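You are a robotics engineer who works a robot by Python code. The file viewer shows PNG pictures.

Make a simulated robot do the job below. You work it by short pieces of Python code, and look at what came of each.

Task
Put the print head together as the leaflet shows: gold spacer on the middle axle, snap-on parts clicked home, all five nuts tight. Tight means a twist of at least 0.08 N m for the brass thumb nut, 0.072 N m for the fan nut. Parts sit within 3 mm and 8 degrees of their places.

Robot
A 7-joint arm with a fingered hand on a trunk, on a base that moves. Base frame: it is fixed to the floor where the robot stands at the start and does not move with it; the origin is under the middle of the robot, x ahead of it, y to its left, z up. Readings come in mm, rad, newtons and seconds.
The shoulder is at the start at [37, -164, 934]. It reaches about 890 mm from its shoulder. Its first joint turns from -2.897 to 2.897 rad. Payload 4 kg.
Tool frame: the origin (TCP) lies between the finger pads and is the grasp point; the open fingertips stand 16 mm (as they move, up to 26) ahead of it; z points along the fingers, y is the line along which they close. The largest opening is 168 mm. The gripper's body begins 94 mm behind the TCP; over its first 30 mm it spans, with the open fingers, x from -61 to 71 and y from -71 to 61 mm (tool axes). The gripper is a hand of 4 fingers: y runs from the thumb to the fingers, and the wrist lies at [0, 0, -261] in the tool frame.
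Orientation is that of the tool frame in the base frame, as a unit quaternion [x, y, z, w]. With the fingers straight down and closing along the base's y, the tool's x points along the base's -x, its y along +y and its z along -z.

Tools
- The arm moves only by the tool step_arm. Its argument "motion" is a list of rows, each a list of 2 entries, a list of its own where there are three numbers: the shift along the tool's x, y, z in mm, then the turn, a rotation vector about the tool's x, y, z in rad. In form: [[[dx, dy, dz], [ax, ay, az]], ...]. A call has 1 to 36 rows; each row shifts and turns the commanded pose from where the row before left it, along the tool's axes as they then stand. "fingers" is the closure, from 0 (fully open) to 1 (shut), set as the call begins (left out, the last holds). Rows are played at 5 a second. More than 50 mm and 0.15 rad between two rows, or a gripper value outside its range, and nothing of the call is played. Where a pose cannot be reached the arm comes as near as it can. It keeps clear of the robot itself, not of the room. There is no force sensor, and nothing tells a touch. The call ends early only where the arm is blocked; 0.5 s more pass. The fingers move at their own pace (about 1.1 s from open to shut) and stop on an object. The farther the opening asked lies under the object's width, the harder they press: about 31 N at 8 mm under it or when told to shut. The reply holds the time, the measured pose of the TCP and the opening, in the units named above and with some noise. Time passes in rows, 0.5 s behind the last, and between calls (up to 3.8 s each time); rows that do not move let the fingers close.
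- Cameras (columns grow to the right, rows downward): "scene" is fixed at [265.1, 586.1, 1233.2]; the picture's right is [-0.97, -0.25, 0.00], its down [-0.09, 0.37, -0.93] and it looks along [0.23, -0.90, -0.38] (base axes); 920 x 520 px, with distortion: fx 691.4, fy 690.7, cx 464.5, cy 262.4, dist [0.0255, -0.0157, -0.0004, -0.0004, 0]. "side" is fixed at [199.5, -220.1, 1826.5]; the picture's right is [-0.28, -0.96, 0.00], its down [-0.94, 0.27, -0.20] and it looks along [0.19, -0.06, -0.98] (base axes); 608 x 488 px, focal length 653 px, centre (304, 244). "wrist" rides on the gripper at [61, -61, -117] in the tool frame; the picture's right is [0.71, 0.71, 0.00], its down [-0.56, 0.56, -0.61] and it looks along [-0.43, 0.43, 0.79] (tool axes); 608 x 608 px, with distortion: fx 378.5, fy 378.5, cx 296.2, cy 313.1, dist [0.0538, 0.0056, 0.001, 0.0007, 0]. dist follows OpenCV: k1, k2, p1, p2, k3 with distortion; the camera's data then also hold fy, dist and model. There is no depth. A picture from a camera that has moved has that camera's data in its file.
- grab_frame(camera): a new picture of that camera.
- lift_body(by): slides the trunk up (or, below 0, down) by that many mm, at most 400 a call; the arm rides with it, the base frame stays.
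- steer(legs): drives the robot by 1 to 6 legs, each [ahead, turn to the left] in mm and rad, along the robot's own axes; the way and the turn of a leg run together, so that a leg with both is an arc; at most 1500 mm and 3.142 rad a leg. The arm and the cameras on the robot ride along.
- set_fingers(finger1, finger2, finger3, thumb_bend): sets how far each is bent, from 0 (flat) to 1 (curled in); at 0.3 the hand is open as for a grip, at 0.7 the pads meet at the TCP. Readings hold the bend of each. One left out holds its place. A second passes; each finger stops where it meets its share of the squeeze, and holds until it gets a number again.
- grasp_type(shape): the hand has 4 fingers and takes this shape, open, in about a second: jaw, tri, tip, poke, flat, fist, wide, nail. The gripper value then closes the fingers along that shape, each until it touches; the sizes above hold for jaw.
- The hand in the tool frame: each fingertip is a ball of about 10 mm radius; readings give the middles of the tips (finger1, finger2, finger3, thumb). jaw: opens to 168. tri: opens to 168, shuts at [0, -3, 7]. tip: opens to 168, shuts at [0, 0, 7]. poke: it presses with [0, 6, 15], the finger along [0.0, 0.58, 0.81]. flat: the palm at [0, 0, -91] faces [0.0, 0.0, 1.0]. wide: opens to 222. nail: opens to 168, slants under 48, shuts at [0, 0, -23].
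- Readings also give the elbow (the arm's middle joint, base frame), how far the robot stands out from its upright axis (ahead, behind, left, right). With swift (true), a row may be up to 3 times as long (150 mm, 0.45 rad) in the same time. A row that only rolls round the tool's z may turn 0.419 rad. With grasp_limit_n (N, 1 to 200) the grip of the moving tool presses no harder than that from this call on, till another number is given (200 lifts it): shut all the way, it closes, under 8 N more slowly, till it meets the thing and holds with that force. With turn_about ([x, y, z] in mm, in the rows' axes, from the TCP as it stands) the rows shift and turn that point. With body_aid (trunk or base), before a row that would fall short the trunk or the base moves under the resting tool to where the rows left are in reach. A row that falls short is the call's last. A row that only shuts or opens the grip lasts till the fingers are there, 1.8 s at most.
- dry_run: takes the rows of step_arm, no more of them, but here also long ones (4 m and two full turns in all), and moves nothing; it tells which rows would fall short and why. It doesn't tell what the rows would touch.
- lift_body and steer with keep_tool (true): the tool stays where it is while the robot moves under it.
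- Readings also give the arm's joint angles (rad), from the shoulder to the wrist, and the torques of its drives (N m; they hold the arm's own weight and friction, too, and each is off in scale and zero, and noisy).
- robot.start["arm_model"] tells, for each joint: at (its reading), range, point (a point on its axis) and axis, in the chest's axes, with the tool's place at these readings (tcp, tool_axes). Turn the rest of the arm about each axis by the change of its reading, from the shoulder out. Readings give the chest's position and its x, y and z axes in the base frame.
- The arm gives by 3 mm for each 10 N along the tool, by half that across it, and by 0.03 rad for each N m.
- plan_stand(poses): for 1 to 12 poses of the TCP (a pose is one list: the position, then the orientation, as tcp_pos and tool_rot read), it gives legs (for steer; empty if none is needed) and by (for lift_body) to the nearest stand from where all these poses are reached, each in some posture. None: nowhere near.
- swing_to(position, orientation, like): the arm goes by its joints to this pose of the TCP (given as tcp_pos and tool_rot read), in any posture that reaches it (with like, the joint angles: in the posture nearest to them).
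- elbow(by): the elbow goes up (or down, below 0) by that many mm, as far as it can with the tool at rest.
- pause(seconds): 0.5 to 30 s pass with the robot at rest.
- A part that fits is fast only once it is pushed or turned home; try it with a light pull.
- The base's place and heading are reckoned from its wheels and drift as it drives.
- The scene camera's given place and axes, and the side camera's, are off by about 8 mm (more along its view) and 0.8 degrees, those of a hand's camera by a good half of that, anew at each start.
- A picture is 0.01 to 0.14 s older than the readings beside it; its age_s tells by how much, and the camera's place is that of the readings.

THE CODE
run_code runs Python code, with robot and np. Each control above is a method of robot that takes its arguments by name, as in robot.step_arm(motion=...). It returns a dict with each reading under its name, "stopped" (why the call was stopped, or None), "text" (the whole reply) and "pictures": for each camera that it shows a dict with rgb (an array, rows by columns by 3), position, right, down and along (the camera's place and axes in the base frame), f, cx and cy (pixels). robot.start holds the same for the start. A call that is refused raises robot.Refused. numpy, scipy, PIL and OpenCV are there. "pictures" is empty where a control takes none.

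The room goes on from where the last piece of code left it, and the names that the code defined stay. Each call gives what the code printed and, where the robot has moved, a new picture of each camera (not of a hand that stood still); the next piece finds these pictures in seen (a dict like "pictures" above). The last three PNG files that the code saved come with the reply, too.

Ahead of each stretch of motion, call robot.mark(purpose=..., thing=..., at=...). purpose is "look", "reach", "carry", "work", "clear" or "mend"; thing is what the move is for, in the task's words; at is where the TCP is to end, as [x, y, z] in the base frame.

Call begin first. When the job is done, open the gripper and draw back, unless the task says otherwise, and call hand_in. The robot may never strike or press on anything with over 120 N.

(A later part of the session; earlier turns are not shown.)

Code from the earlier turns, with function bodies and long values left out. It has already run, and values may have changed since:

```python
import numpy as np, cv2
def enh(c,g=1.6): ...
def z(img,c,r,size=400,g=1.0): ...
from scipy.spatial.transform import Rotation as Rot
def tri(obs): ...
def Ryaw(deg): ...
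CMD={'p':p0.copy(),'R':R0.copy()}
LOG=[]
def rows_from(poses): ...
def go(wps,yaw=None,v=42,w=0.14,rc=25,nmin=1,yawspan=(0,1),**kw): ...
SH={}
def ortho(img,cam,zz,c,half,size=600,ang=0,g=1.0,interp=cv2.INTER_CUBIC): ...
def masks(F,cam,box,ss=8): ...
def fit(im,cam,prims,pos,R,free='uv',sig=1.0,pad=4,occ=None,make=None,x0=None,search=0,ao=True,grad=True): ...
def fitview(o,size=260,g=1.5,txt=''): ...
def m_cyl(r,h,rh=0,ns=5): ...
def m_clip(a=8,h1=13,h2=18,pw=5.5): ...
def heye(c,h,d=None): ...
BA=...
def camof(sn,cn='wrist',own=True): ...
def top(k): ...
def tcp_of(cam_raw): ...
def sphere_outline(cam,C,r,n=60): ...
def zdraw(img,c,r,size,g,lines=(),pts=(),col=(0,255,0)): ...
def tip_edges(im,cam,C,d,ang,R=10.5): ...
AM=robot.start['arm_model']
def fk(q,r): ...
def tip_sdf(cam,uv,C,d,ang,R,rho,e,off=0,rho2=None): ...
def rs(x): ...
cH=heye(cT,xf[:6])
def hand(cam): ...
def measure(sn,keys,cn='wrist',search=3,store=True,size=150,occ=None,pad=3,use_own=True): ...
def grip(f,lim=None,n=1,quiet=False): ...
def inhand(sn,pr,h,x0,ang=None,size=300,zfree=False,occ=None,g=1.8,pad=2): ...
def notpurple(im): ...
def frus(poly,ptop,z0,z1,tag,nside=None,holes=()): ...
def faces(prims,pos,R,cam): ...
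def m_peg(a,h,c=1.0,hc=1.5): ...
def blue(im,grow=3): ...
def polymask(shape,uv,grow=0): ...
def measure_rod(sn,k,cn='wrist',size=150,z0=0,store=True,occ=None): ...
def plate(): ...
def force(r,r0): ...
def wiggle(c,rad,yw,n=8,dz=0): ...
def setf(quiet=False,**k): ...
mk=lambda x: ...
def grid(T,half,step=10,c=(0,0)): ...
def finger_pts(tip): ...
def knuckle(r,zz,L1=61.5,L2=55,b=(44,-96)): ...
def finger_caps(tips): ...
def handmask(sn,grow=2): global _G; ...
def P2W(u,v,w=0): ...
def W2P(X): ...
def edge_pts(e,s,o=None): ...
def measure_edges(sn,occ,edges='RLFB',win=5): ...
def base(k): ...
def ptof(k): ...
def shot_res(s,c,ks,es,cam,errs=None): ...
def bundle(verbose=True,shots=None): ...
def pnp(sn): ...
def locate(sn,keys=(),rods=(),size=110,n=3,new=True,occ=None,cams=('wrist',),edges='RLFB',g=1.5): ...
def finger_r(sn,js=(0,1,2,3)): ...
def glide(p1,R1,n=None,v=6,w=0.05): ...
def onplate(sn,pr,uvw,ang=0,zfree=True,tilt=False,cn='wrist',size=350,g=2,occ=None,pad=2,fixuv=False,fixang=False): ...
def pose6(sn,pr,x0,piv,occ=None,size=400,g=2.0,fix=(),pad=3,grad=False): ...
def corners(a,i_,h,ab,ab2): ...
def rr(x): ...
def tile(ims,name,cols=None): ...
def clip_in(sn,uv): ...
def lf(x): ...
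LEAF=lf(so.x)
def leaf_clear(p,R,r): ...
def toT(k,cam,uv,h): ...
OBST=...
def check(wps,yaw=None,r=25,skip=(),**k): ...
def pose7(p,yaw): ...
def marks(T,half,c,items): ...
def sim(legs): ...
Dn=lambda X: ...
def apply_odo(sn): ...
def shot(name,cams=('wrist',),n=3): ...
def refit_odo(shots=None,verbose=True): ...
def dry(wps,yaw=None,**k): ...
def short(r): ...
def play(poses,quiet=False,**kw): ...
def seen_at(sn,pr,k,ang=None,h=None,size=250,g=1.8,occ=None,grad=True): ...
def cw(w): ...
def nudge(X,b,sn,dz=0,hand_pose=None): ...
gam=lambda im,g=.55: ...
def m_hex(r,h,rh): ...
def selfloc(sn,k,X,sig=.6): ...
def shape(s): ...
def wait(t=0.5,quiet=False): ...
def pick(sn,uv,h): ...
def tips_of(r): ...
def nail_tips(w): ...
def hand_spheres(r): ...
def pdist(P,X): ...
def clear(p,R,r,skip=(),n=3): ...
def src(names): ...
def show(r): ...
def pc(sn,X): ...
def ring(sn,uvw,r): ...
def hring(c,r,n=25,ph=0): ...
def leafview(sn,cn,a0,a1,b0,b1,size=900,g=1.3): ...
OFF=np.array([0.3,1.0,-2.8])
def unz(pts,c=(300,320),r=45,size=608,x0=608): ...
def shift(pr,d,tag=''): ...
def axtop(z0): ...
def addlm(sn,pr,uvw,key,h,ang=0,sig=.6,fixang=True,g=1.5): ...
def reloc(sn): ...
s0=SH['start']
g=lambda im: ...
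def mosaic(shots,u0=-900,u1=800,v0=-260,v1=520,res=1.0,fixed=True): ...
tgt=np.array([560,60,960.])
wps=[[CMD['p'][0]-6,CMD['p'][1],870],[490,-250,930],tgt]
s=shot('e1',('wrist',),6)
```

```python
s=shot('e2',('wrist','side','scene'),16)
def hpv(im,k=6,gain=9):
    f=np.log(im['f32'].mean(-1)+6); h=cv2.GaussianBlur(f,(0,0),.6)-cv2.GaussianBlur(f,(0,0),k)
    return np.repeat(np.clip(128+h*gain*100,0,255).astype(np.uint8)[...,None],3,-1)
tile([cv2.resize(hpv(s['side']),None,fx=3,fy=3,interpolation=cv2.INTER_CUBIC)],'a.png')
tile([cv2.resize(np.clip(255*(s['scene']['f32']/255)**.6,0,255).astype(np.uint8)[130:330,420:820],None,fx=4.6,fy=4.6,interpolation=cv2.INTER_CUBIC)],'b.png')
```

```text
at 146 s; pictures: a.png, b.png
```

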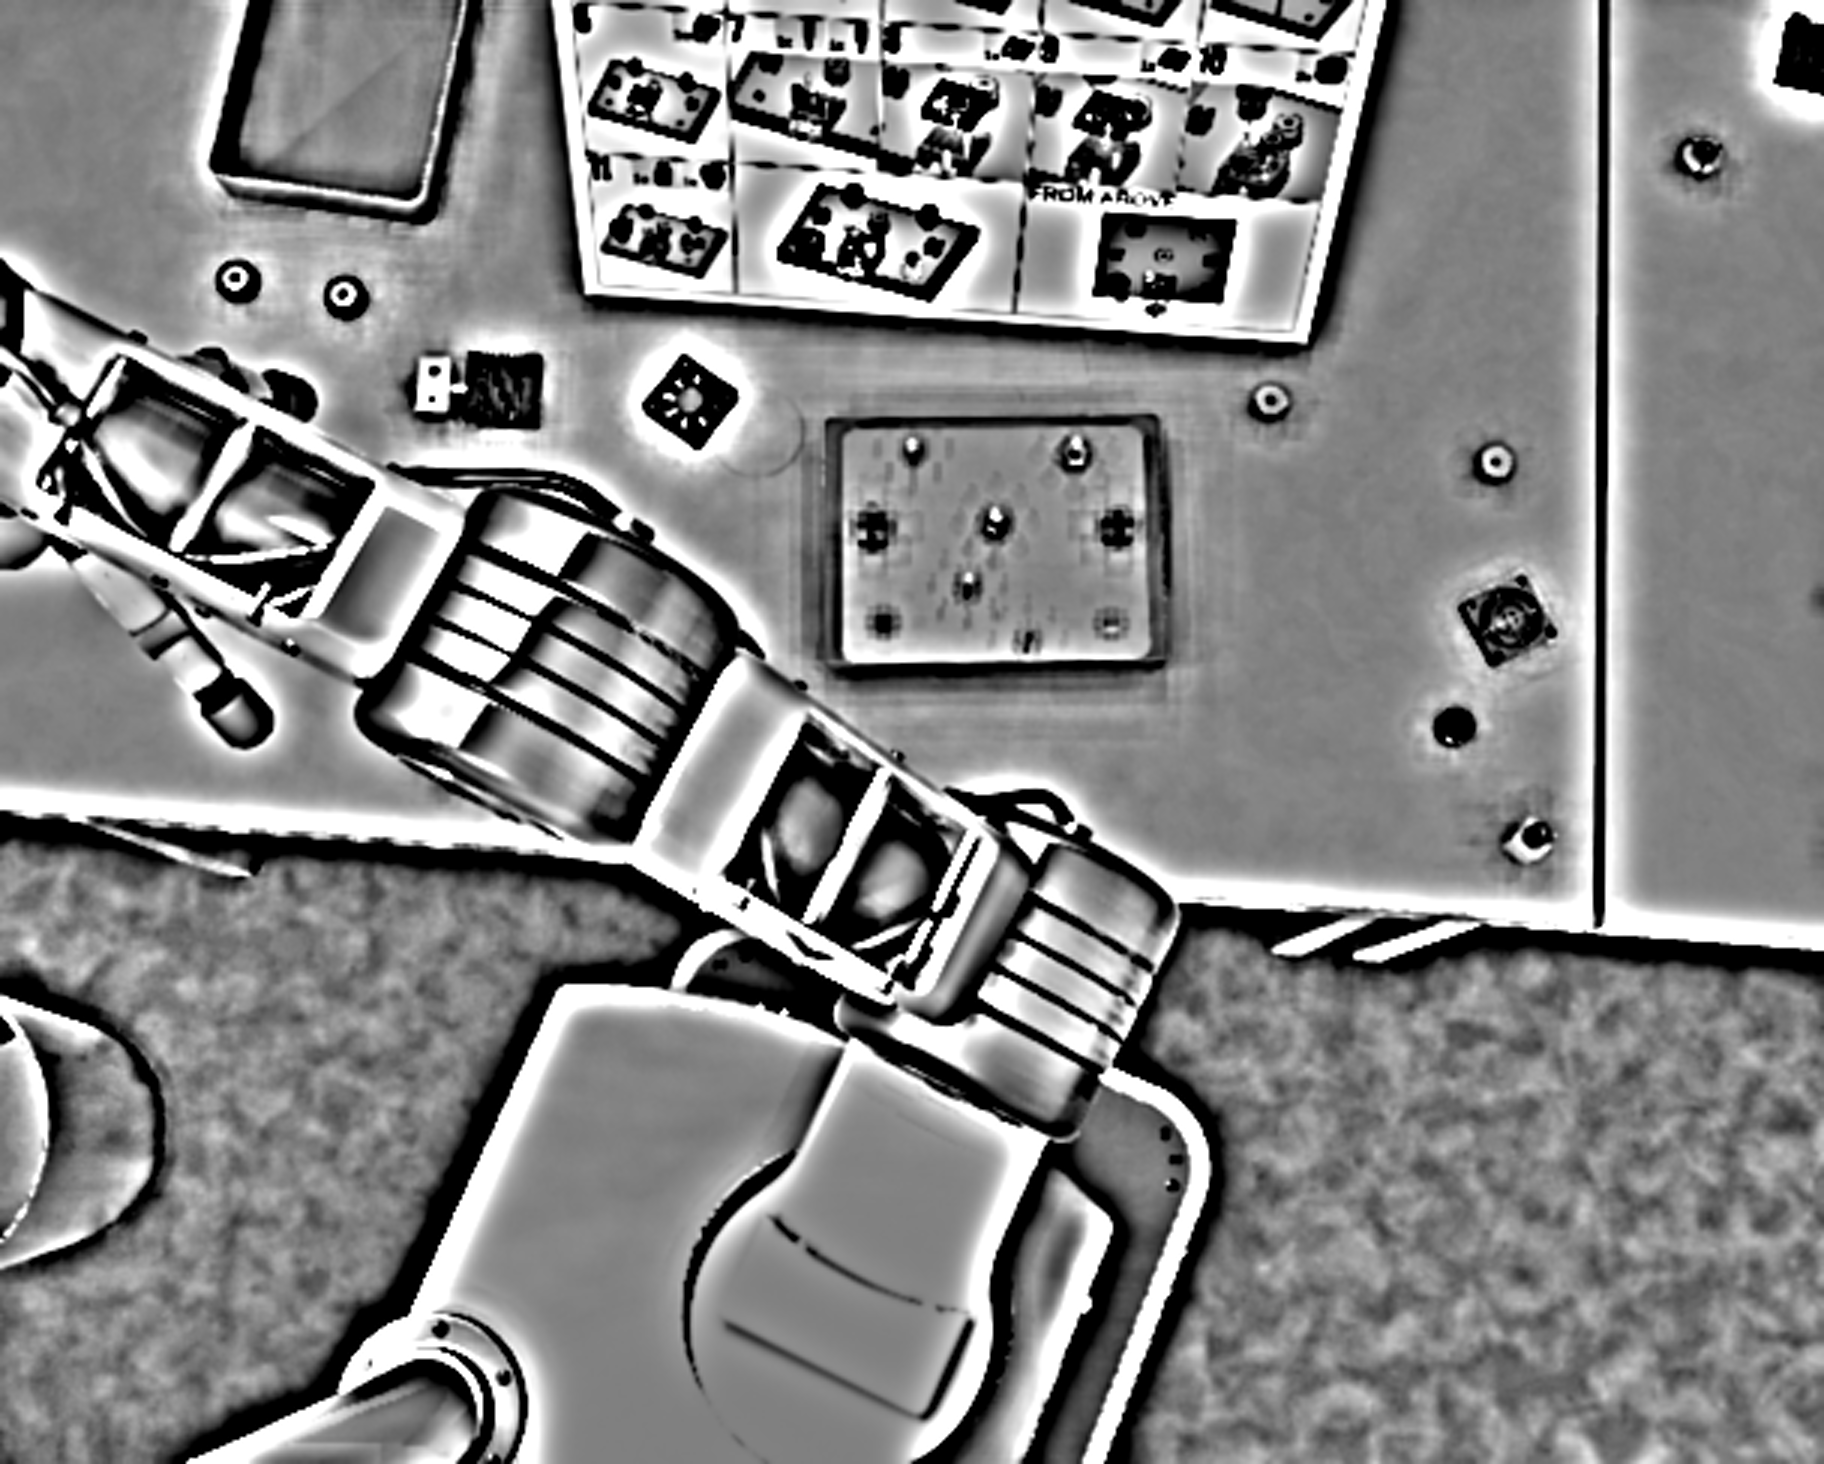

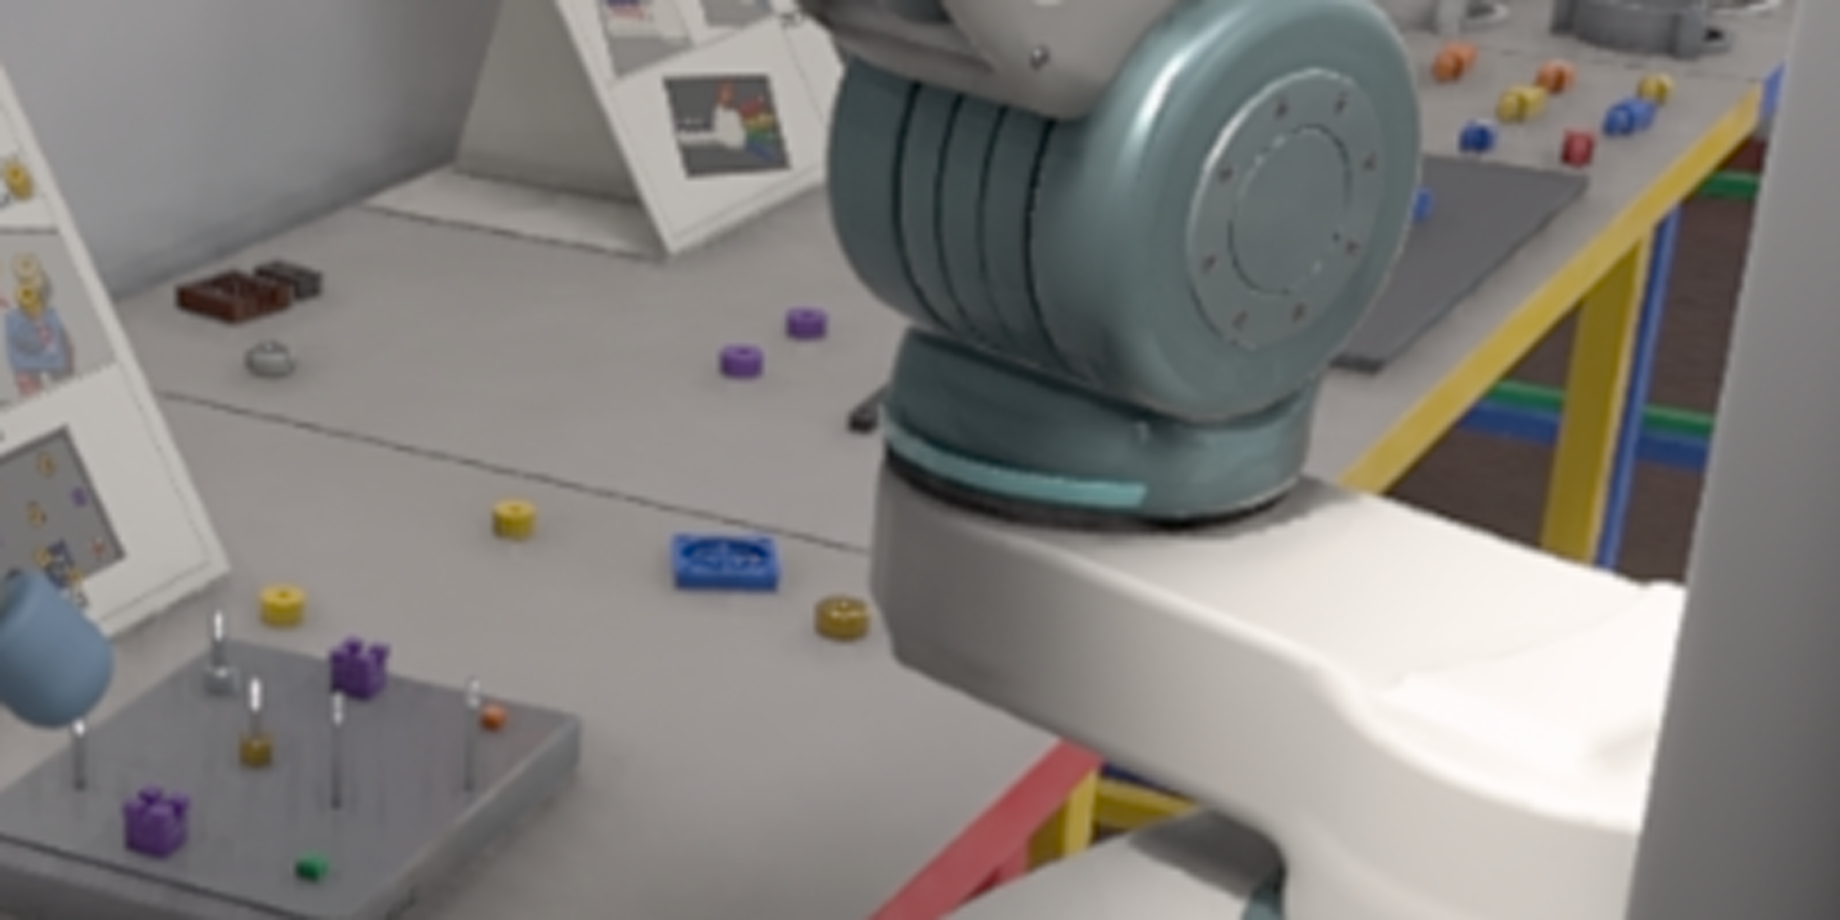

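```python
G2=lambda im,g=.45,k=1.3: np.clip(255*(k*im/255)**g,0,255).astype(np.uint8)
f0=g(s0['scene']).astype(np.float32)
tile([cv2.resize(G2(f0)[220:520,400:860],None,fx=2,fy=2,interpolation=cv2.INTER_CUBIC),cv2.resize(G2(s['scene']['f32'])[220:520,400:860],None,fx=2,fy=2,interpolation=cv2.INTER_CUBIC)],'a.png')
cs,cd=camof('e2','scene'),camof('e2','side')
def onz(c,uv,zz): d=c.ray(np.array(uv,float)); return c.t+d*(zz-c.t[2])/d[2]
for a,b_ in (((116,398.5),(70,55)),((214,354.5),(145.5,71))):
    X,e=tri([(cs,a),(cd,b_)]); print(W2P(X),e)
for uv in ((55.5,355),(149,319),(214,354.5),(116,398.5)): print(W2P(onz(cs,uv,X[2])))
print(W2P(cs.t),W2P(cd.t))
```

```text
[-448.18  221.06    3.89] [-0.36 -0.2   0.36  0.49]
[-321.68  198.66    1.15] [ 3.03  1.45 -2.41 -3.72]
[-421.77  380.88    1.15]
[-297.42  363.12    1.15]
[-321.04  204.93    1.15]
[-445.92  224.5     1.15]
[-829.29 -465.65  456.23] [ -43.01 -320.37 1052.14]
at 146 s; pictures: a.png
```

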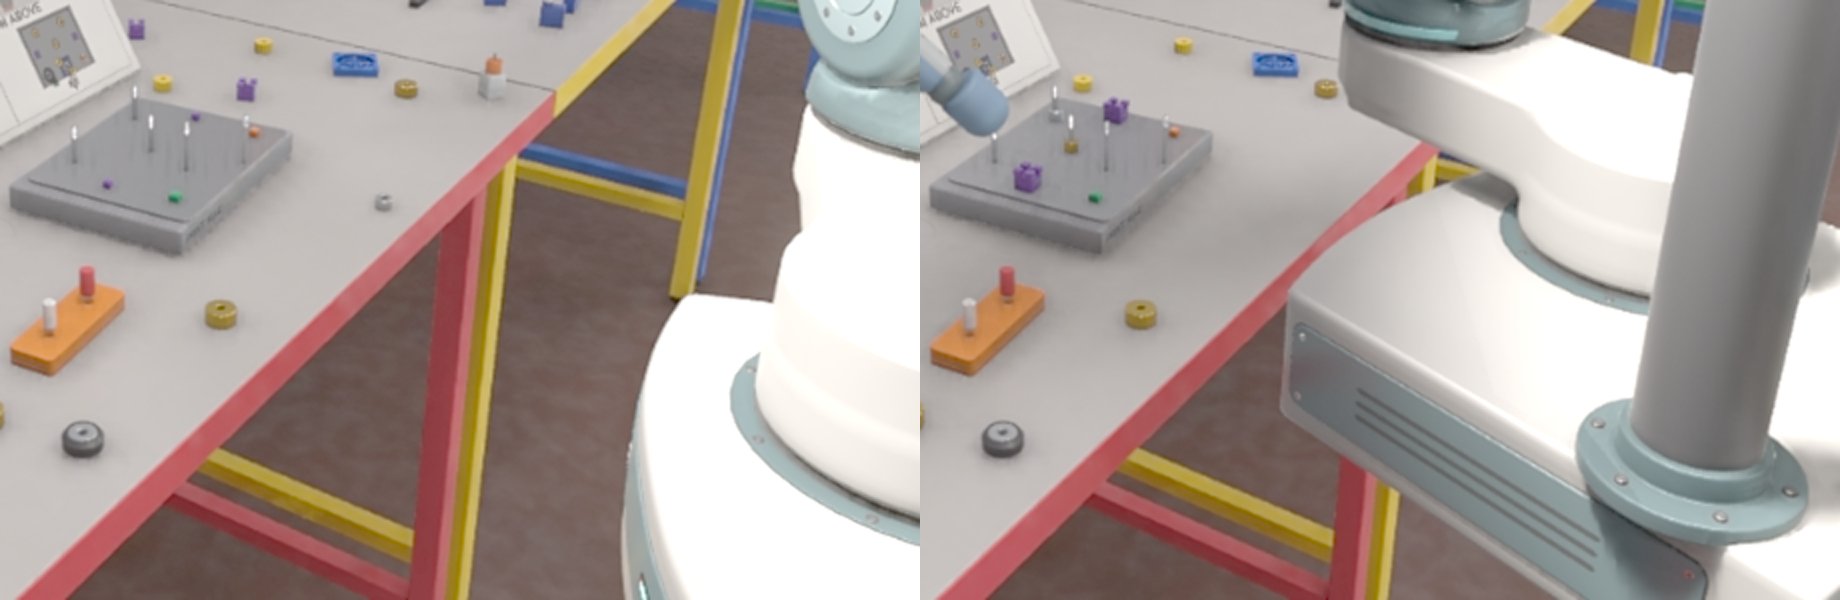

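```python
for k in ['yn1','yn2','bn1','bn2','bn3','wh1','wh2','wh3','clipA','clipB','gsp','gold','guard','probe','white','red']:
    print(k,W2P(base(k))[:2].round(1),base(k)[:2].round(1))
T=[]
for k in ['probe','guard','bn3','yn2','yn1','bn1','bn2','wh1','wh2','wh3']:
    T.append(z(s0['scene'],camof('start','scene').proj(base(k)+[0,0,12 if k=='probe' else 5]),18,360,1.5))
tile(T,'a.png',cols=5)
tile([z(s0['wrist'],camof('start').proj(base('probe')+[0,0,12]),35,600,1.2),z(s['side'],camof('e2','side').proj(base('probe')+[0,0,12]),16,600,1.5),z(SH['b3']['wrist'],(143,370),25,600,1.5)],'b.png')
```

```text
yn1 [160.1  77.9] [ 525.6 -526. ]
yn2 [286.8  39.3] [ 454.1 -637.5]
bn1 [-151.5 -135.7] [ 404.5 -168.1]
bn2 [-311.5  -68.4] [512.6 -32.4]
bn3 [ 255.  -112.8] [ 316.4 -565.7]
wh1 [-438.1  161.2] [767.9  27.2]
wh2 [-374.7  150.3] [740.3 -30.9]
wh3 [-302.7 -127.2] [453.7 -24.9]
clipA [180.6   5.3] [ 450.2 -526.1]
clipB [262.  162.7] [ 579.7 -647.1]
gsp [  45.1 -170.6] [ 317.7 -348. ]
gold [-229.2    9.4] [ 565.2 -132.7]
guard [289.1 -53.2] [ 364.5 -614.6]
probe [ 288.6 -179.1] [ 243.5 -580. ]
white [-233.6  -60.5] [ 499.2 -109.5]
red [-189.8  -61. ] [ 486.8 -151.5]
at 146 s; pictures: a.png, b.png
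```

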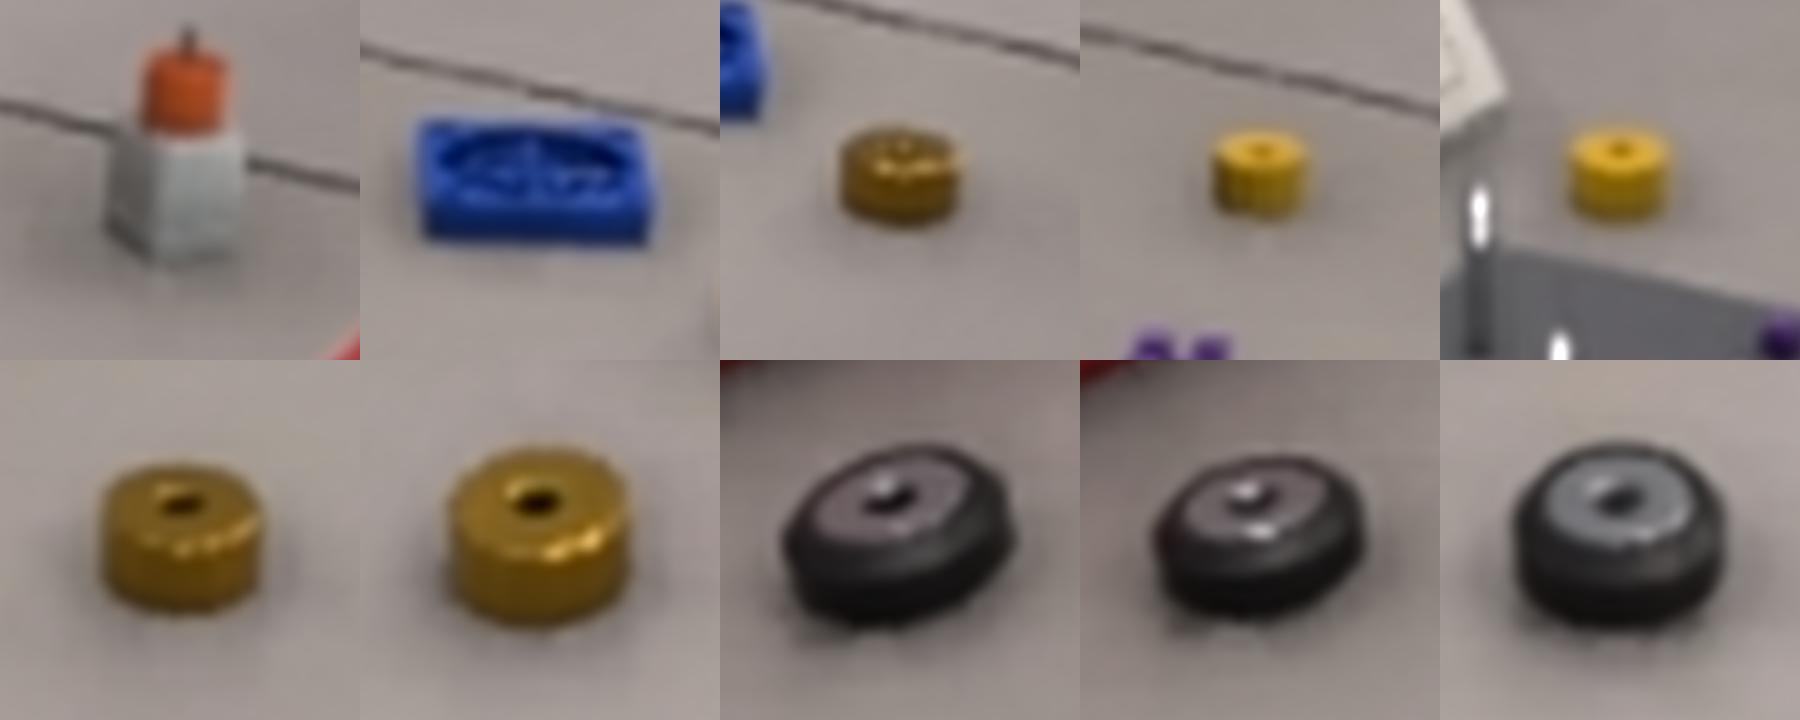

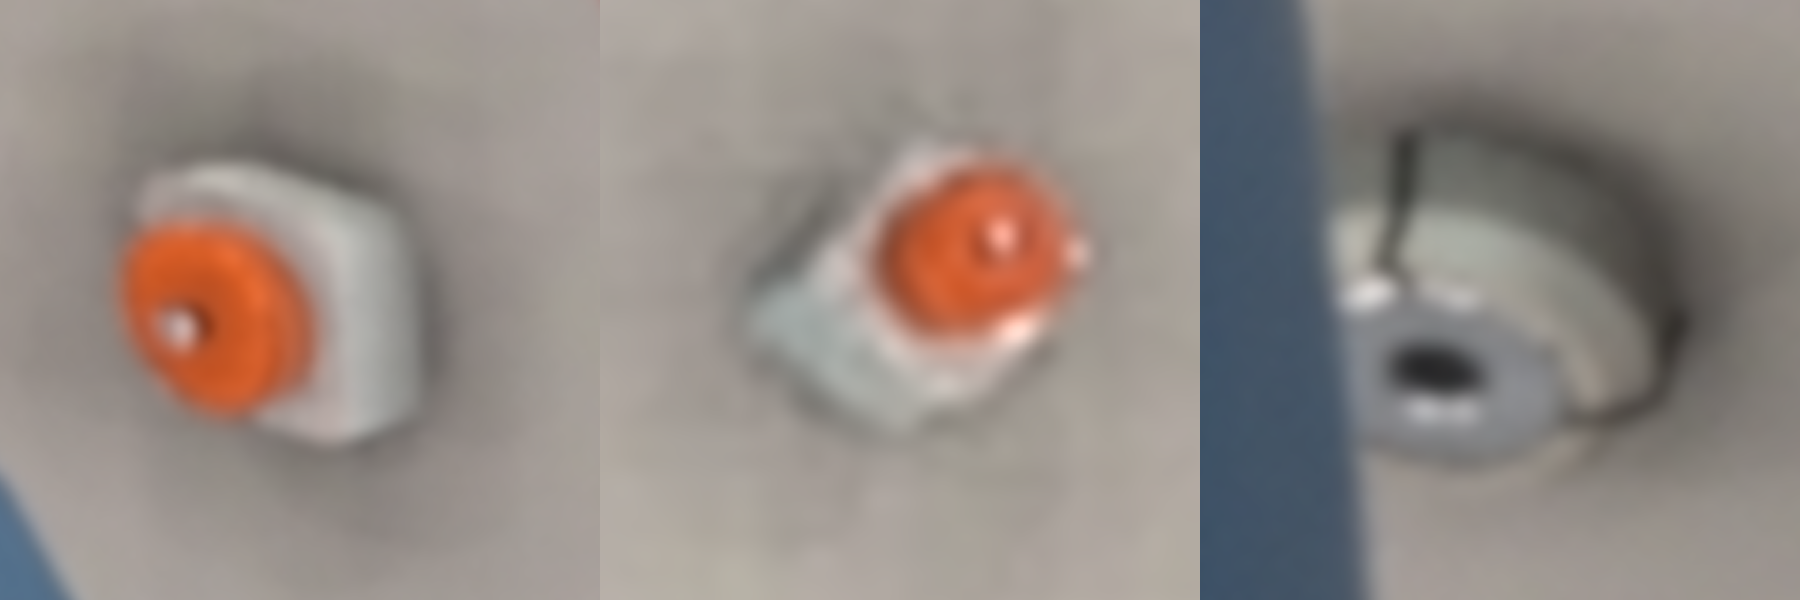

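```python
tile([cv2.resize(G2(g(SH['start']['scene']).astype(np.float32),.7)[90:260,440:830],None,fx=4.8,fy=4.8,interpolation=cv2.INTER_LANCZOS4)],'a.png')
tile([cv2.resize(G2(SH['d5b']['scene']['f32'],.7)[90:260,540:830],None,fx=5.5,fy=5.5,interpolation=cv2.INTER_LANCZOS4)],'b.png')
tile([z(SH[k]['wrist'],(235,495),75,900,1.7) for k in ('d1',)]+[z(SH['d11']['wrist'],(440,410),75,900,1.7)],'c.png')
```

```text
at 146 s; pictures: a.png, b.png, c.png
```

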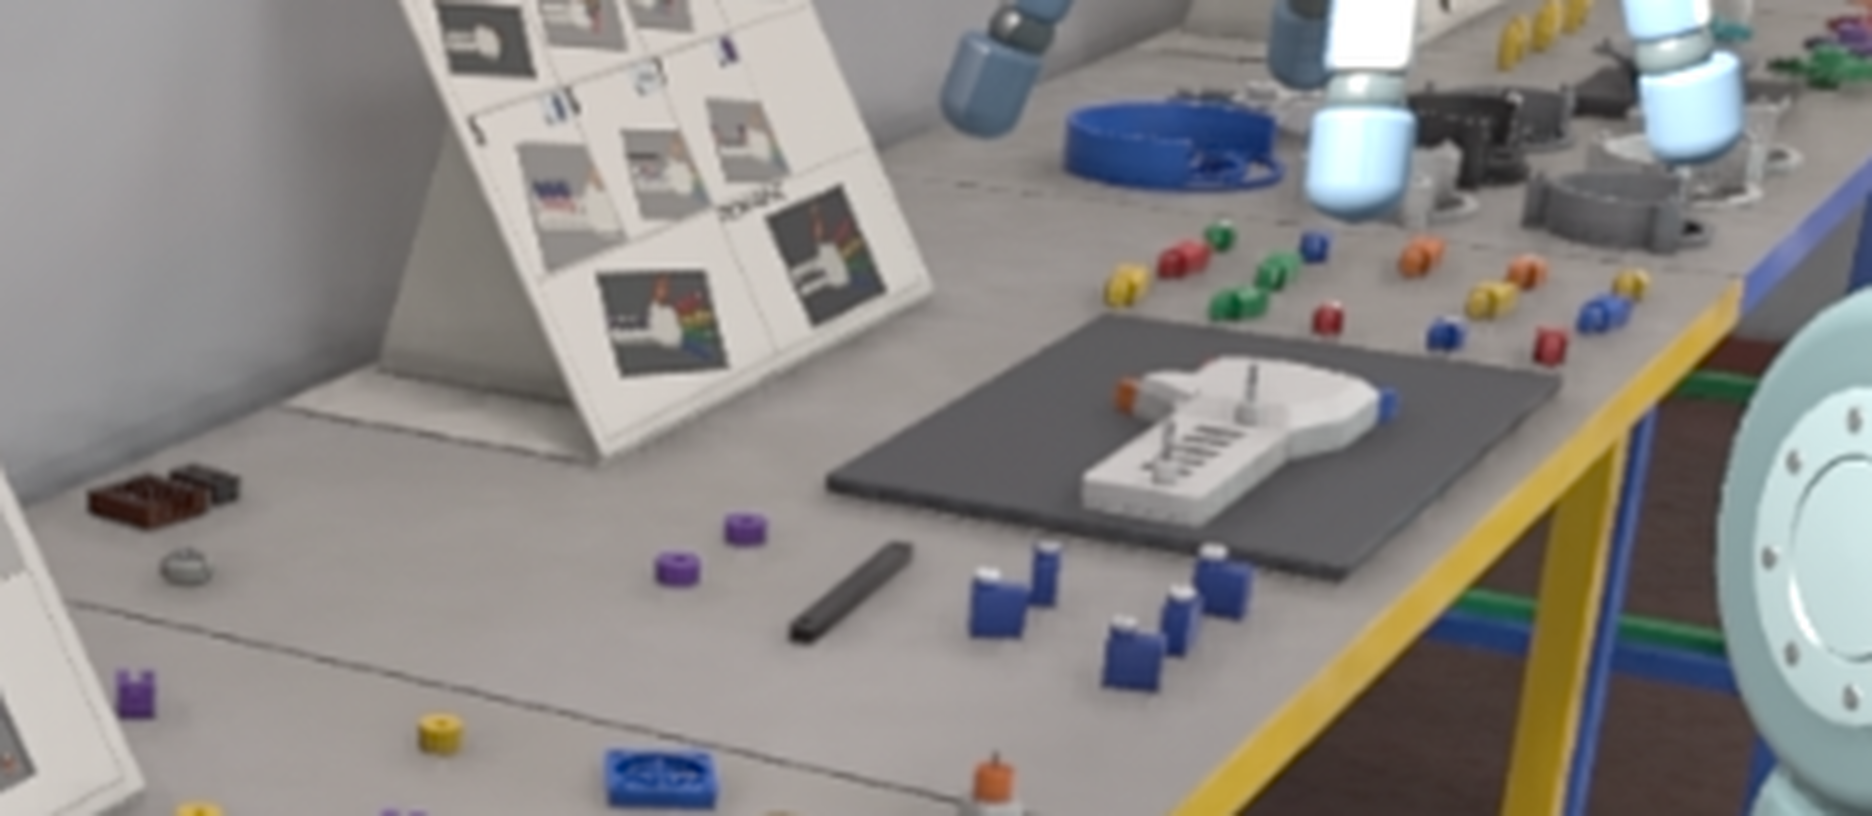

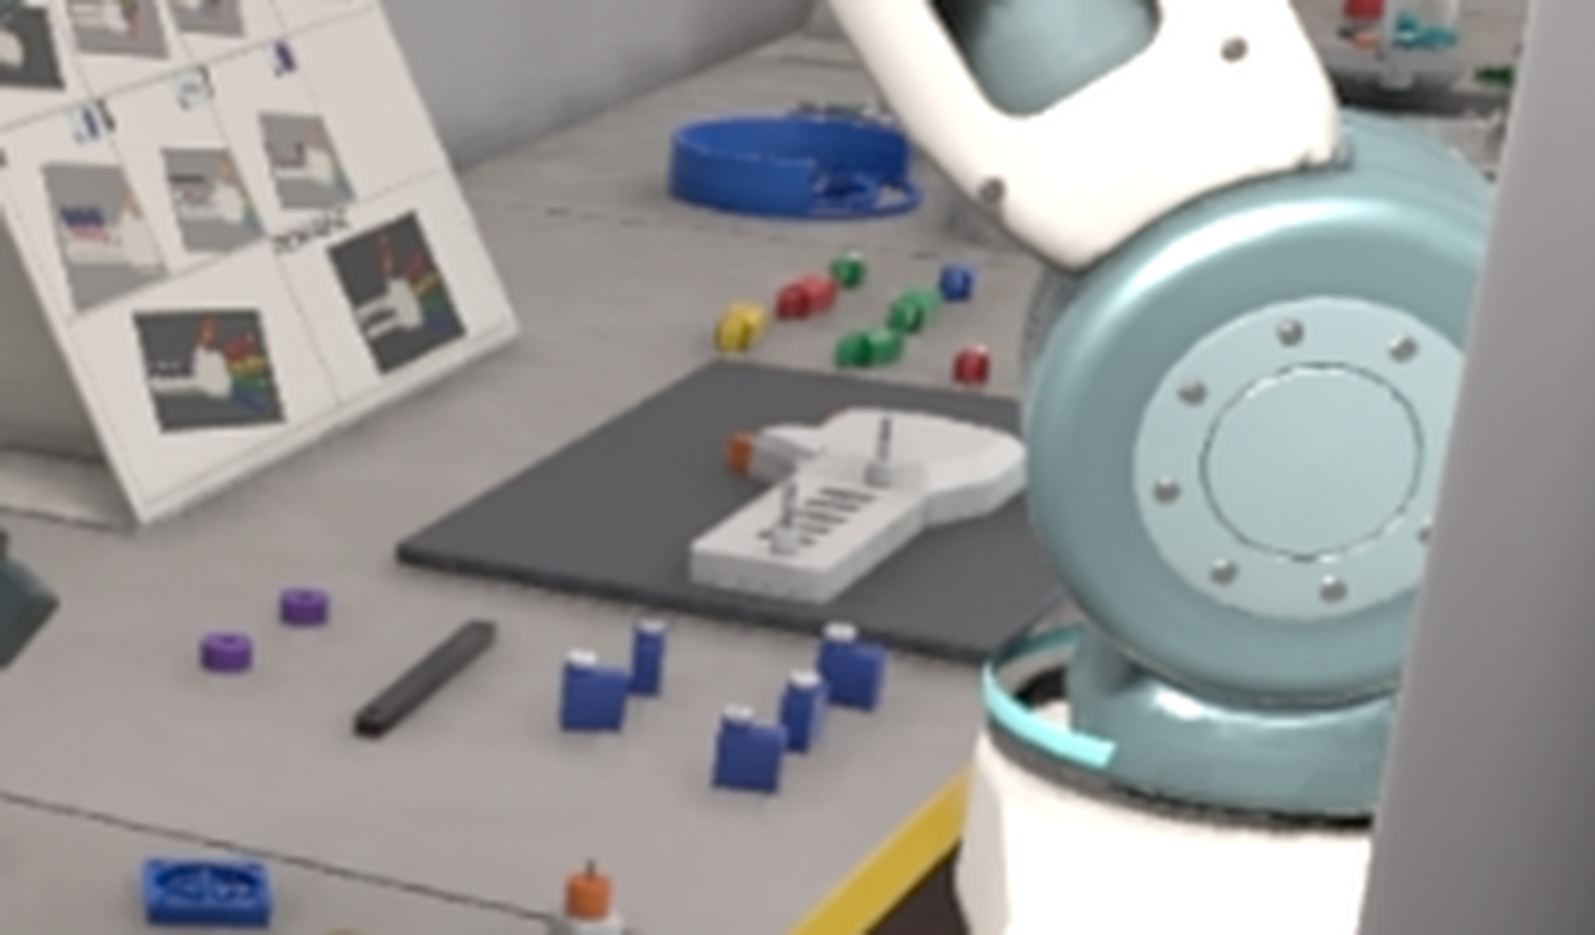

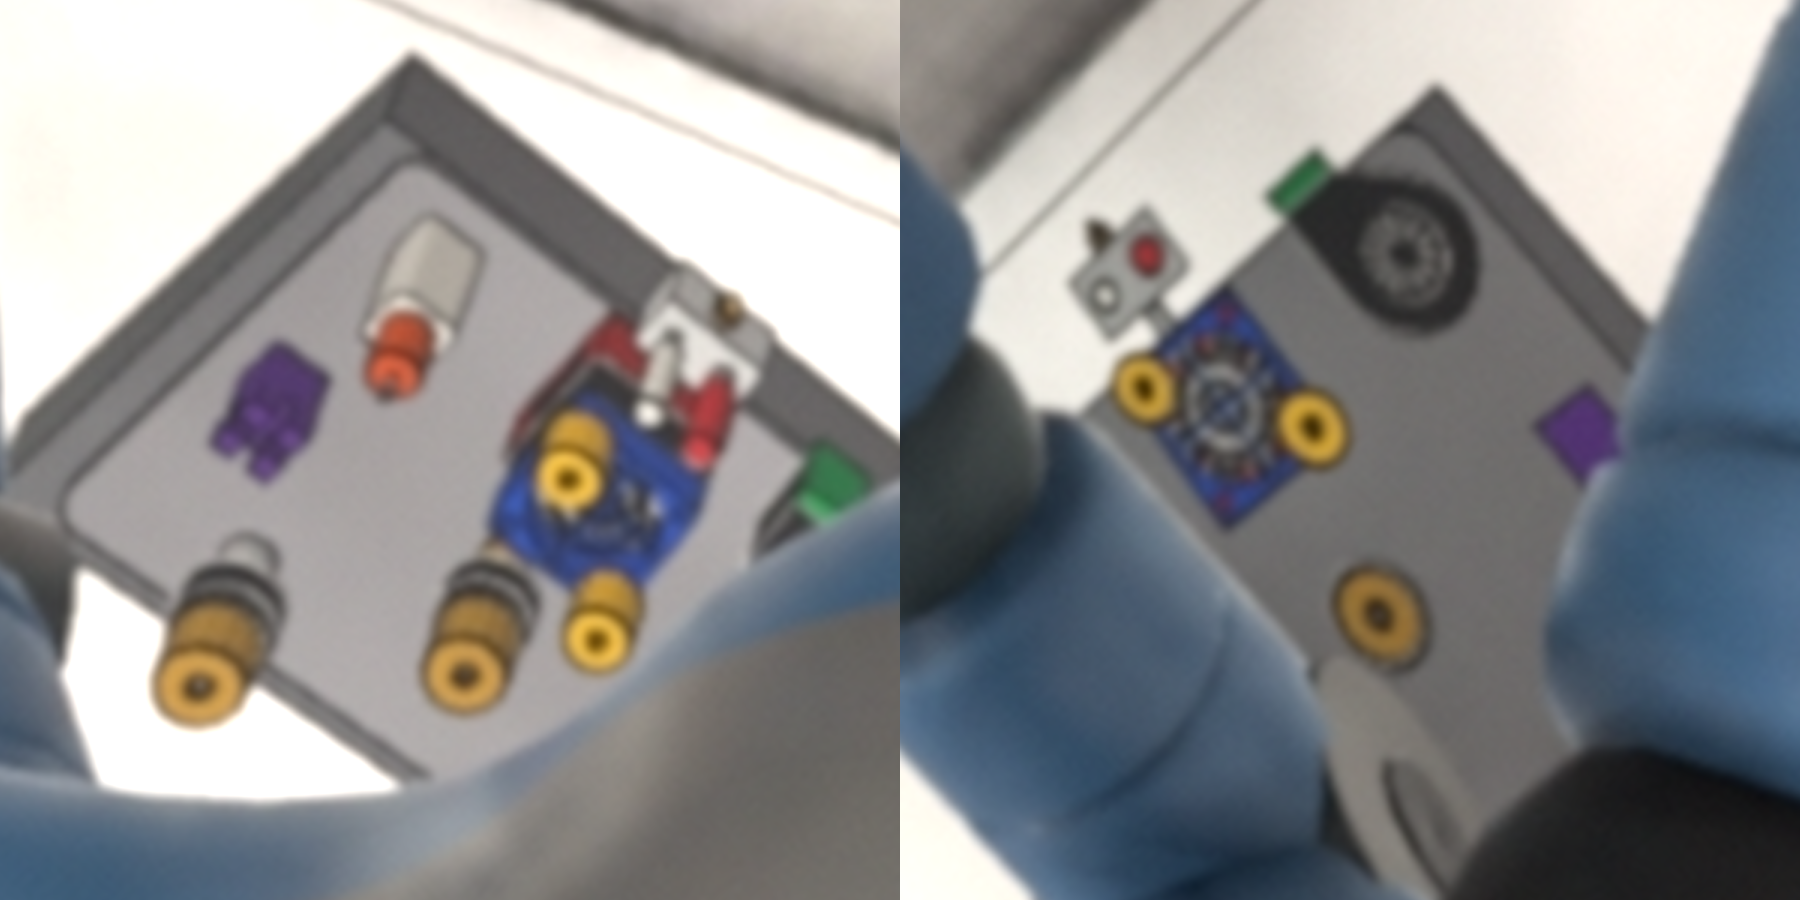

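```python
o=P2W(0,0,0); EU=P2W(1,0,0)-o; EV=P2W(0,1,0)-o; EZ=np.array([0,0,1.])
print(np.array(AM['point']),AM['range'],AM['tcp'])
def campose(uvw,yaw,tilt,axis=None):
    R=Rot.from_rotvec((EU if axis is None else axis)*np.radians(tilt)).as_matrix()@Ryaw(yaw); return P2W(*uvw)-R@cH.t,R
for uvw,yw,tl in (((170,270,430),29,28),((170,262,430),29,35),((-130,285,430),-151,30),((-20,270,450),-61,35),((-20,270,450),119,30)):
    p_,R_=campose(uvw,yw,tl); S=hand_spheres(np.array([[124,0,-13],[0,94,7],[-124,0,-13],[0,-94,7]])); X=W2P(S[:,:3]@R_.T+p_)
    print(uvw,yw,'tcp',p_.round(),'z',R_[:,2].round(2),'wrist',(p_-261*R_[:,2]).round(),'wall gap',(385-.095*X[:,0]-X[:,1]-S[:,3]).min().round(),'leaf',leaf_clear(p_,R_,np.array([[124,0,-13],[0,94,7],[-124,0,-13],[0,-94,7]]))[0])
    print('   ',robot.plan_stand(poses=[[*map(float,p_),*map(float,Rot.from_matrix(R_).as_quat())]])['text'][:200])
```

```text
[[  60.     0.1 -159.7]
 [  37.4 -164.4  -79.7]
 [  37.4 -164.4    0.1]
 [  44.5 -182.7  264.1]
 [ 120.4 -380.1  300. ]
 [ 175.2 -431.2  300. ]
 [ 175.2 -431.2  230. ]] [[-2.86234, 2.86234], [-2.35619, 2.35619], [-1.46608, 2.05949], [0.03491, 2.56563], [-1.46608, 1.46608], [-2.00713, 2.00713], [-3.00197, 3.00197]] [175.2, -431.2, 39.2]
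(170, 270, 430) 29 tcp [ 784. -519. 1102.] z [ 0.45 -0.13 -0.88] wrist [ 666. -486. 1332.] wall gap -28.0 leaf 42.1
    legs: [[75.0, 0.0], [0.0, 0.262]]
by: 0.0
(170, 262, 430) 29 tcp [ 788. -520. 1109.] z [ 0.55 -0.16 -0.82] wrist [ 644. -479. 1323.] wall gap -28.0 leaf 41.4
    legs: [[75.0, 0.0], [0.0, 0.262]]
by: 0.0
(-130, 285, 430) -151 tcp [ 835. -402. 1103.] z [ 0.48 -0.14 -0.87] wrist [ 709. -366. 1329.] wall gap -32.0 leaf 40.1
    legs: [[75.0, 0.0], [0.0, 0.262]]
by: 0.0
(-20, 270, 450) -61 tcp [ 891. -442. 1178.] z [ 0.55 -0.16 -0.82] wrist [ 747. -402. 1392.] wall gap -104.0 leaf 120.5
    legs: None
by: None
(-20, 270, 450) 119 tcp [ 743. -399. 1080.] z [ 0.48 -0.14 -0.87] wrist [ 617. -364. 1306.] wall gap 46.0 leaf 72.9
    legs: [[75.0, 0.0], [0.0, 0.262]]
by: 0.0
at 146 s; pictures: scene, wrist, side
```

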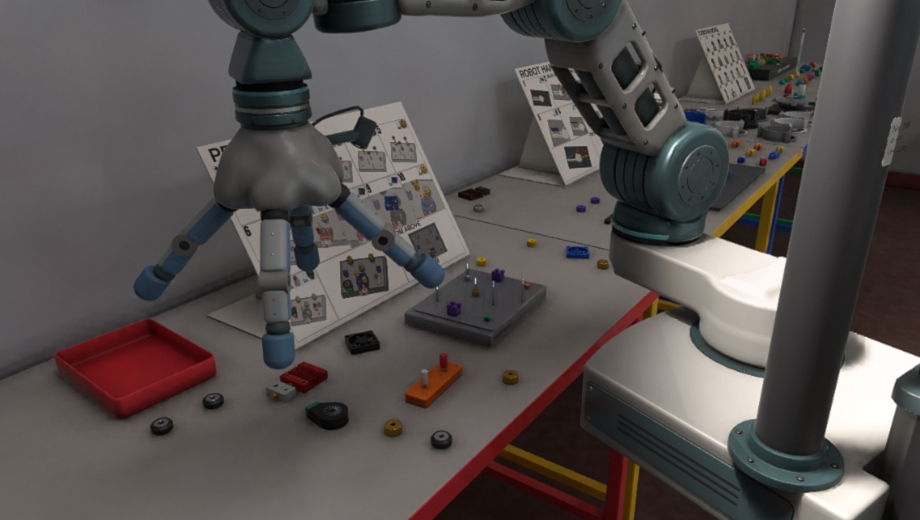

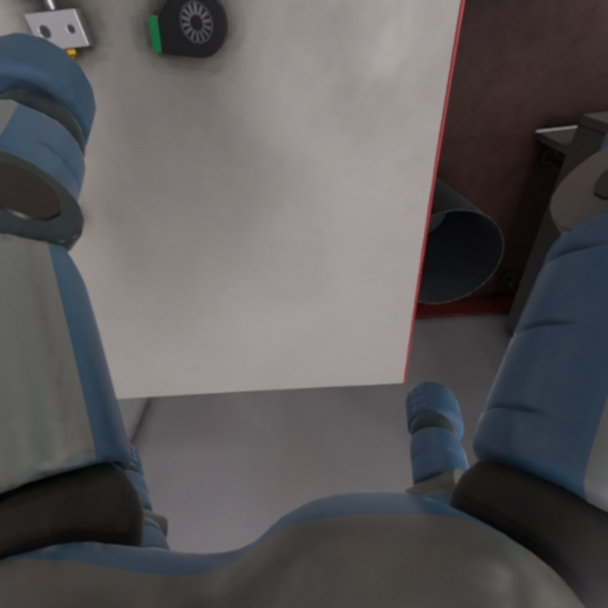

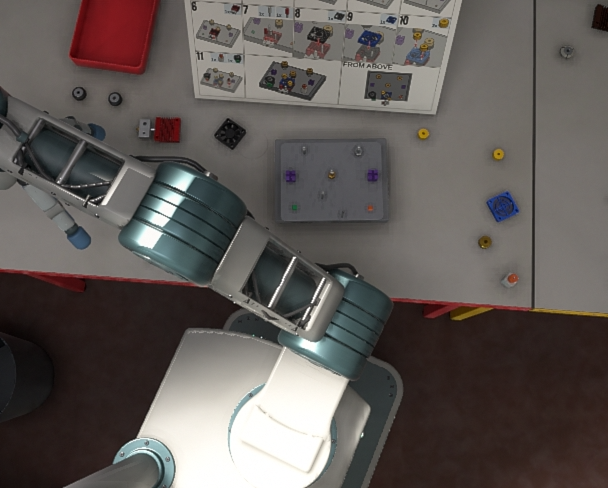

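```python
from scipy.spatial.transform import Slerp
def route(keys,v=42,w=.14,rc=40):
    "keys: list of (p,R); rounded polyline, orientation blended along the way"
    P=[CMD['p']]+[np.array(k[0],float) for k in keys]; Rs=[CMD['R']]+[k[1] for k in keys]
    cost=[max(np.linalg.norm(P[i+1]-P[i])/v,np.linalg.norm(Rot.from_matrix(Rs[i].T@Rs[i+1]).as_rotvec())/w,1e-3) for i in range(len(keys))]
    t=np.r_[0,np.cumsum(cost)]; sl=Slerp(t,Rot.from_matrix(np.array(Rs))); P=np.array(P); n=max(2,int(np.ceil(t[-1])))
    def pos(x): return np.stack([np.interp(x,t,P[:,k]) for k in range(3)],-1)
    while True:
        sp=np.minimum(1,np.minimum(np.arange(1,n+1)/2.5,np.arange(n,0,-1)/3.0)); u=np.cumsum(sp)/sp.sum()*t[-1]; u[-1]=t[-1]
        h=np.minimum(rc/v,np.minimum(u,t[-1]-u)); Q=np.mean([pos(u+h*a) for a in np.linspace(-1,1,9)],0); Rr=sl(u).as_matrix()
        dp=np.linalg.norm(np.diff(np.vstack([P[0],Q]),axis=0),axis=1).max(); RR=[Rs[0]]+list(Rr); da=max(np.linalg.norm(Rot.from_matrix(RR[i].T@RR[i+1]).as_rotvec()) for i in range(n))
        if dp<=v and da<=w: return [(Q[i],Rr[i]) for i in range(n)]
        n+=1
def pcheck(poses,r,skip=(),n=4):
    res={}; prev=(CMD['p'],CMD['R'])
    for q in poses:
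        for a in (.33,.67,1):
            p_=prev[0]+(q[0]-prev[0])*a; R_=prev[1]@Rot.from_rotvec(a*Rot.from_matrix(prev[1].T@q[1]).as_rotvec()).as_matrix()
            for d,nm in clear(p_+OFF,R_,r,skip): res[nm]=min(res.get(nm,1e9),d)
            S=hand_spheres(r); X=W2P(S[:,:3]@R_.T+p_); res['wall']=min(res.get('wall',1e9),round(float((385-.095*X[:,0]-X[:,1]-S[:,3]).min()),1))
        prev=q
    return sorted((d,nm) for nm,d in res.items())[:n]
def pdry(poses): return robot.dry_run(motion=rows_from(poses)[:36])['text'].split('\n')[0]
openN=np.array([[124,0,-13],[0,94,7],[-124,0,-13],[0,-94,7]])
p1,R1=campose((-70,265,415),119,30)
Rm=Rot.from_rotvec(EU*np.radians(15)).as_matrix()@Ryaw(75)
ps=route([([630,-150,1050],Rm),(p1,R1)]); print(len(ps),p1,pcheck(ps,openN)); print(LOG[-1]['r']['joint angles']); print(pdry(ps))
```

```text
15 [ 751.53 -349.86 1044.86] [(47.6, 'leaflet'), (55.6, 'wall'), (180.1, 'blower'), (191.0, 'block')]
[0.038, -1.541, 0.574, 1.108, 0.047, 1.461, -1.145]
would fall short: row 9, 10, 11, 12, 13, 14, 15 (row 9: joint 7 at its end (1 is at the shoulder); short by 37.0 mm and 0.14 rad; another posture of the arm reaches the last pose; with body_aid the robot looks for a place from which the rows are in reach)
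at 146 s; pictures: scene, wrist, side
```

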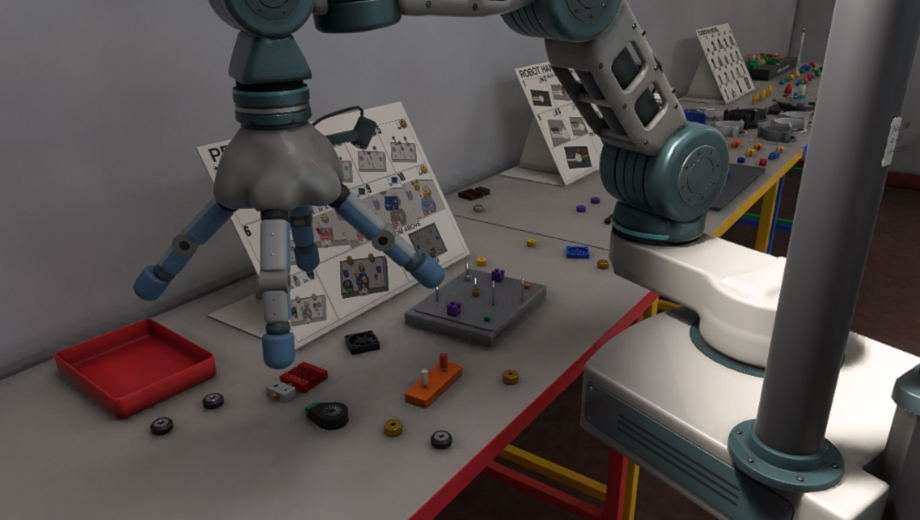

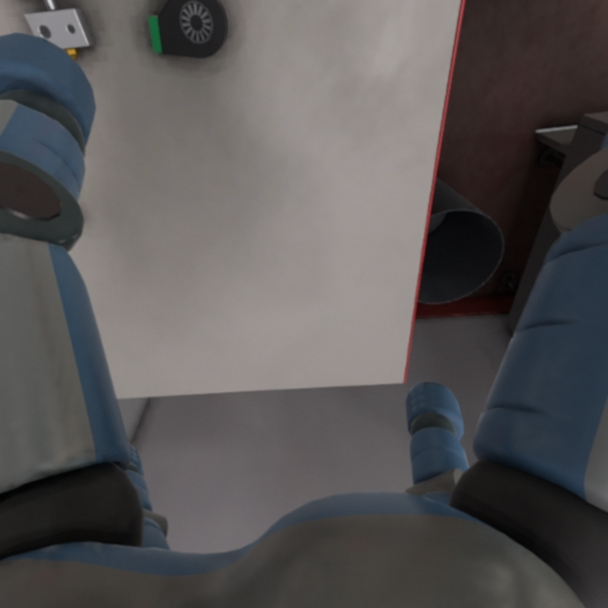

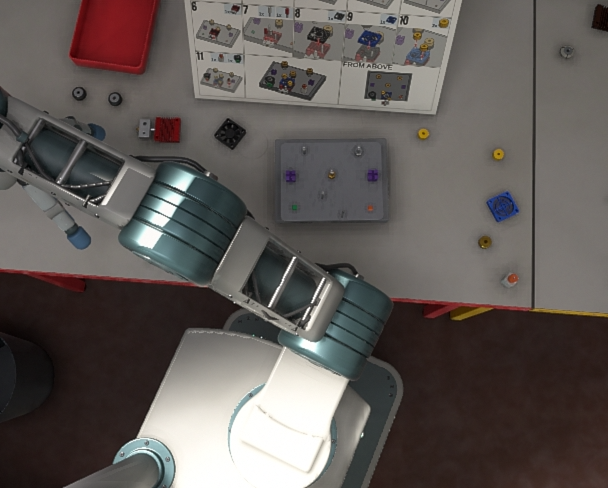

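```python
hmE=handmask('e1',6).copy(); hmE[495:]=True
strip=np.array([P2W(u_,385-.095*u_-dv,-22) for u_ in np.arange(-110,181,15) for dv in (8,25,45)])
e_=LEAF[1]-LEAF[0]; u_=LEAF[3]-LEAF[0]; n_=np.cross(e_,u_)
def visible(p,R,X,hm=hmE,leaf=True):
    Xh=(X-p)@R; zc=(Xh-cH.t)@cH.R[:,2]; uv=cH.proj(Xh); ok=(zc>0.55*np.linalg.norm(Xh-cH.t,axis=1))&(uv>3).all(1)&(uv<604).all(1)
    ii=np.clip(uv,0,607).astype(int); ok&=~hm[ii[:,1],ii[:,0]]
    if leaf:
        c=p+R@cH.t; D=X-c; t=((LEAF[0]-c)@n_)/(D@n_); Q=c+t[:,None]*D-LEAF[0]; a=Q@e_/(e_@e_); bb=Q@u_/(u_@u_); ok&=~((t>0)&(t<1)&(a>0)&(a<1)&(bb>0)&(bb<1.03))
    return ok
out=[]
for yw in (45,60,72):
  for tl in (20,30,40):
    for uc in (-60,0,60,120):
      for vc in (250,265,280):
        p_,R_=campose((uc,vc,415),yw,tl); S=hand_spheres(openN); X=W2P(S[:,:3]@R_.T+p_); wg=(385-.095*X[:,0]-X[:,1]-S[:,3]).min(); lf=leaf_clear(p_,R_,openN)[0]
        wr=p_-261*R_[:,2]
        if wg>20 and lf>25: out.append((round(visible(p_,R_,strip).mean(),2),yw,tl,uc,vc,round(wg),lf,round(np.hypot(wr[0]-119,wr[1]+163)),round(wr[2])))
for q in sorted(out,reverse=True)[:12]: print(q)
```

```text
(np.float64(1.0), 72, 30, 120, 250, 25, np.float64(48.8), 555, 1285)
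(np.float64(0.98), 72, 30, 60, 250, 31, np.float64(50.7), 544, 1285)
(np.float64(0.98), 72, 20, 120, 265, 27, np.float64(53.3), 588, 1305)
(np.float64(0.97), 72, 20, 120, 250, 42, np.float64(60.8), 573, 1305)
(np.float64(0.9), 60, 20, 120, 250, 30, np.float64(65.4), 584, 1310)
(np.float64(0.85), 60, 30, 60, 250, 20, np.float64(51.5), 555, 1292)
(np.float64(0.83), 72, 30, 0, 265, 22, np.float64(47.2), 553, 1285)
(np.float64(0.8), 72, 20, 60, 265, 32, np.float64(55.6), 577, 1305)
(np.float64(0.75), 72, 20, 60, 250, 47, np.float64(63.8), 562, 1305)
(np.float64(0.72), 60, 20, 60, 265, 20, np.float64(58.8), 589, 1310)
(np.float64(0.7), 60, 20, 60, 250, 35, np.float64(67.5), 574, 1310)
(np.float64(0.65), 72, 20, 0, 280, 23, np.float64(51.4), 587, 1305)
at 146 s; pictures: none, as the robot has not moved
```

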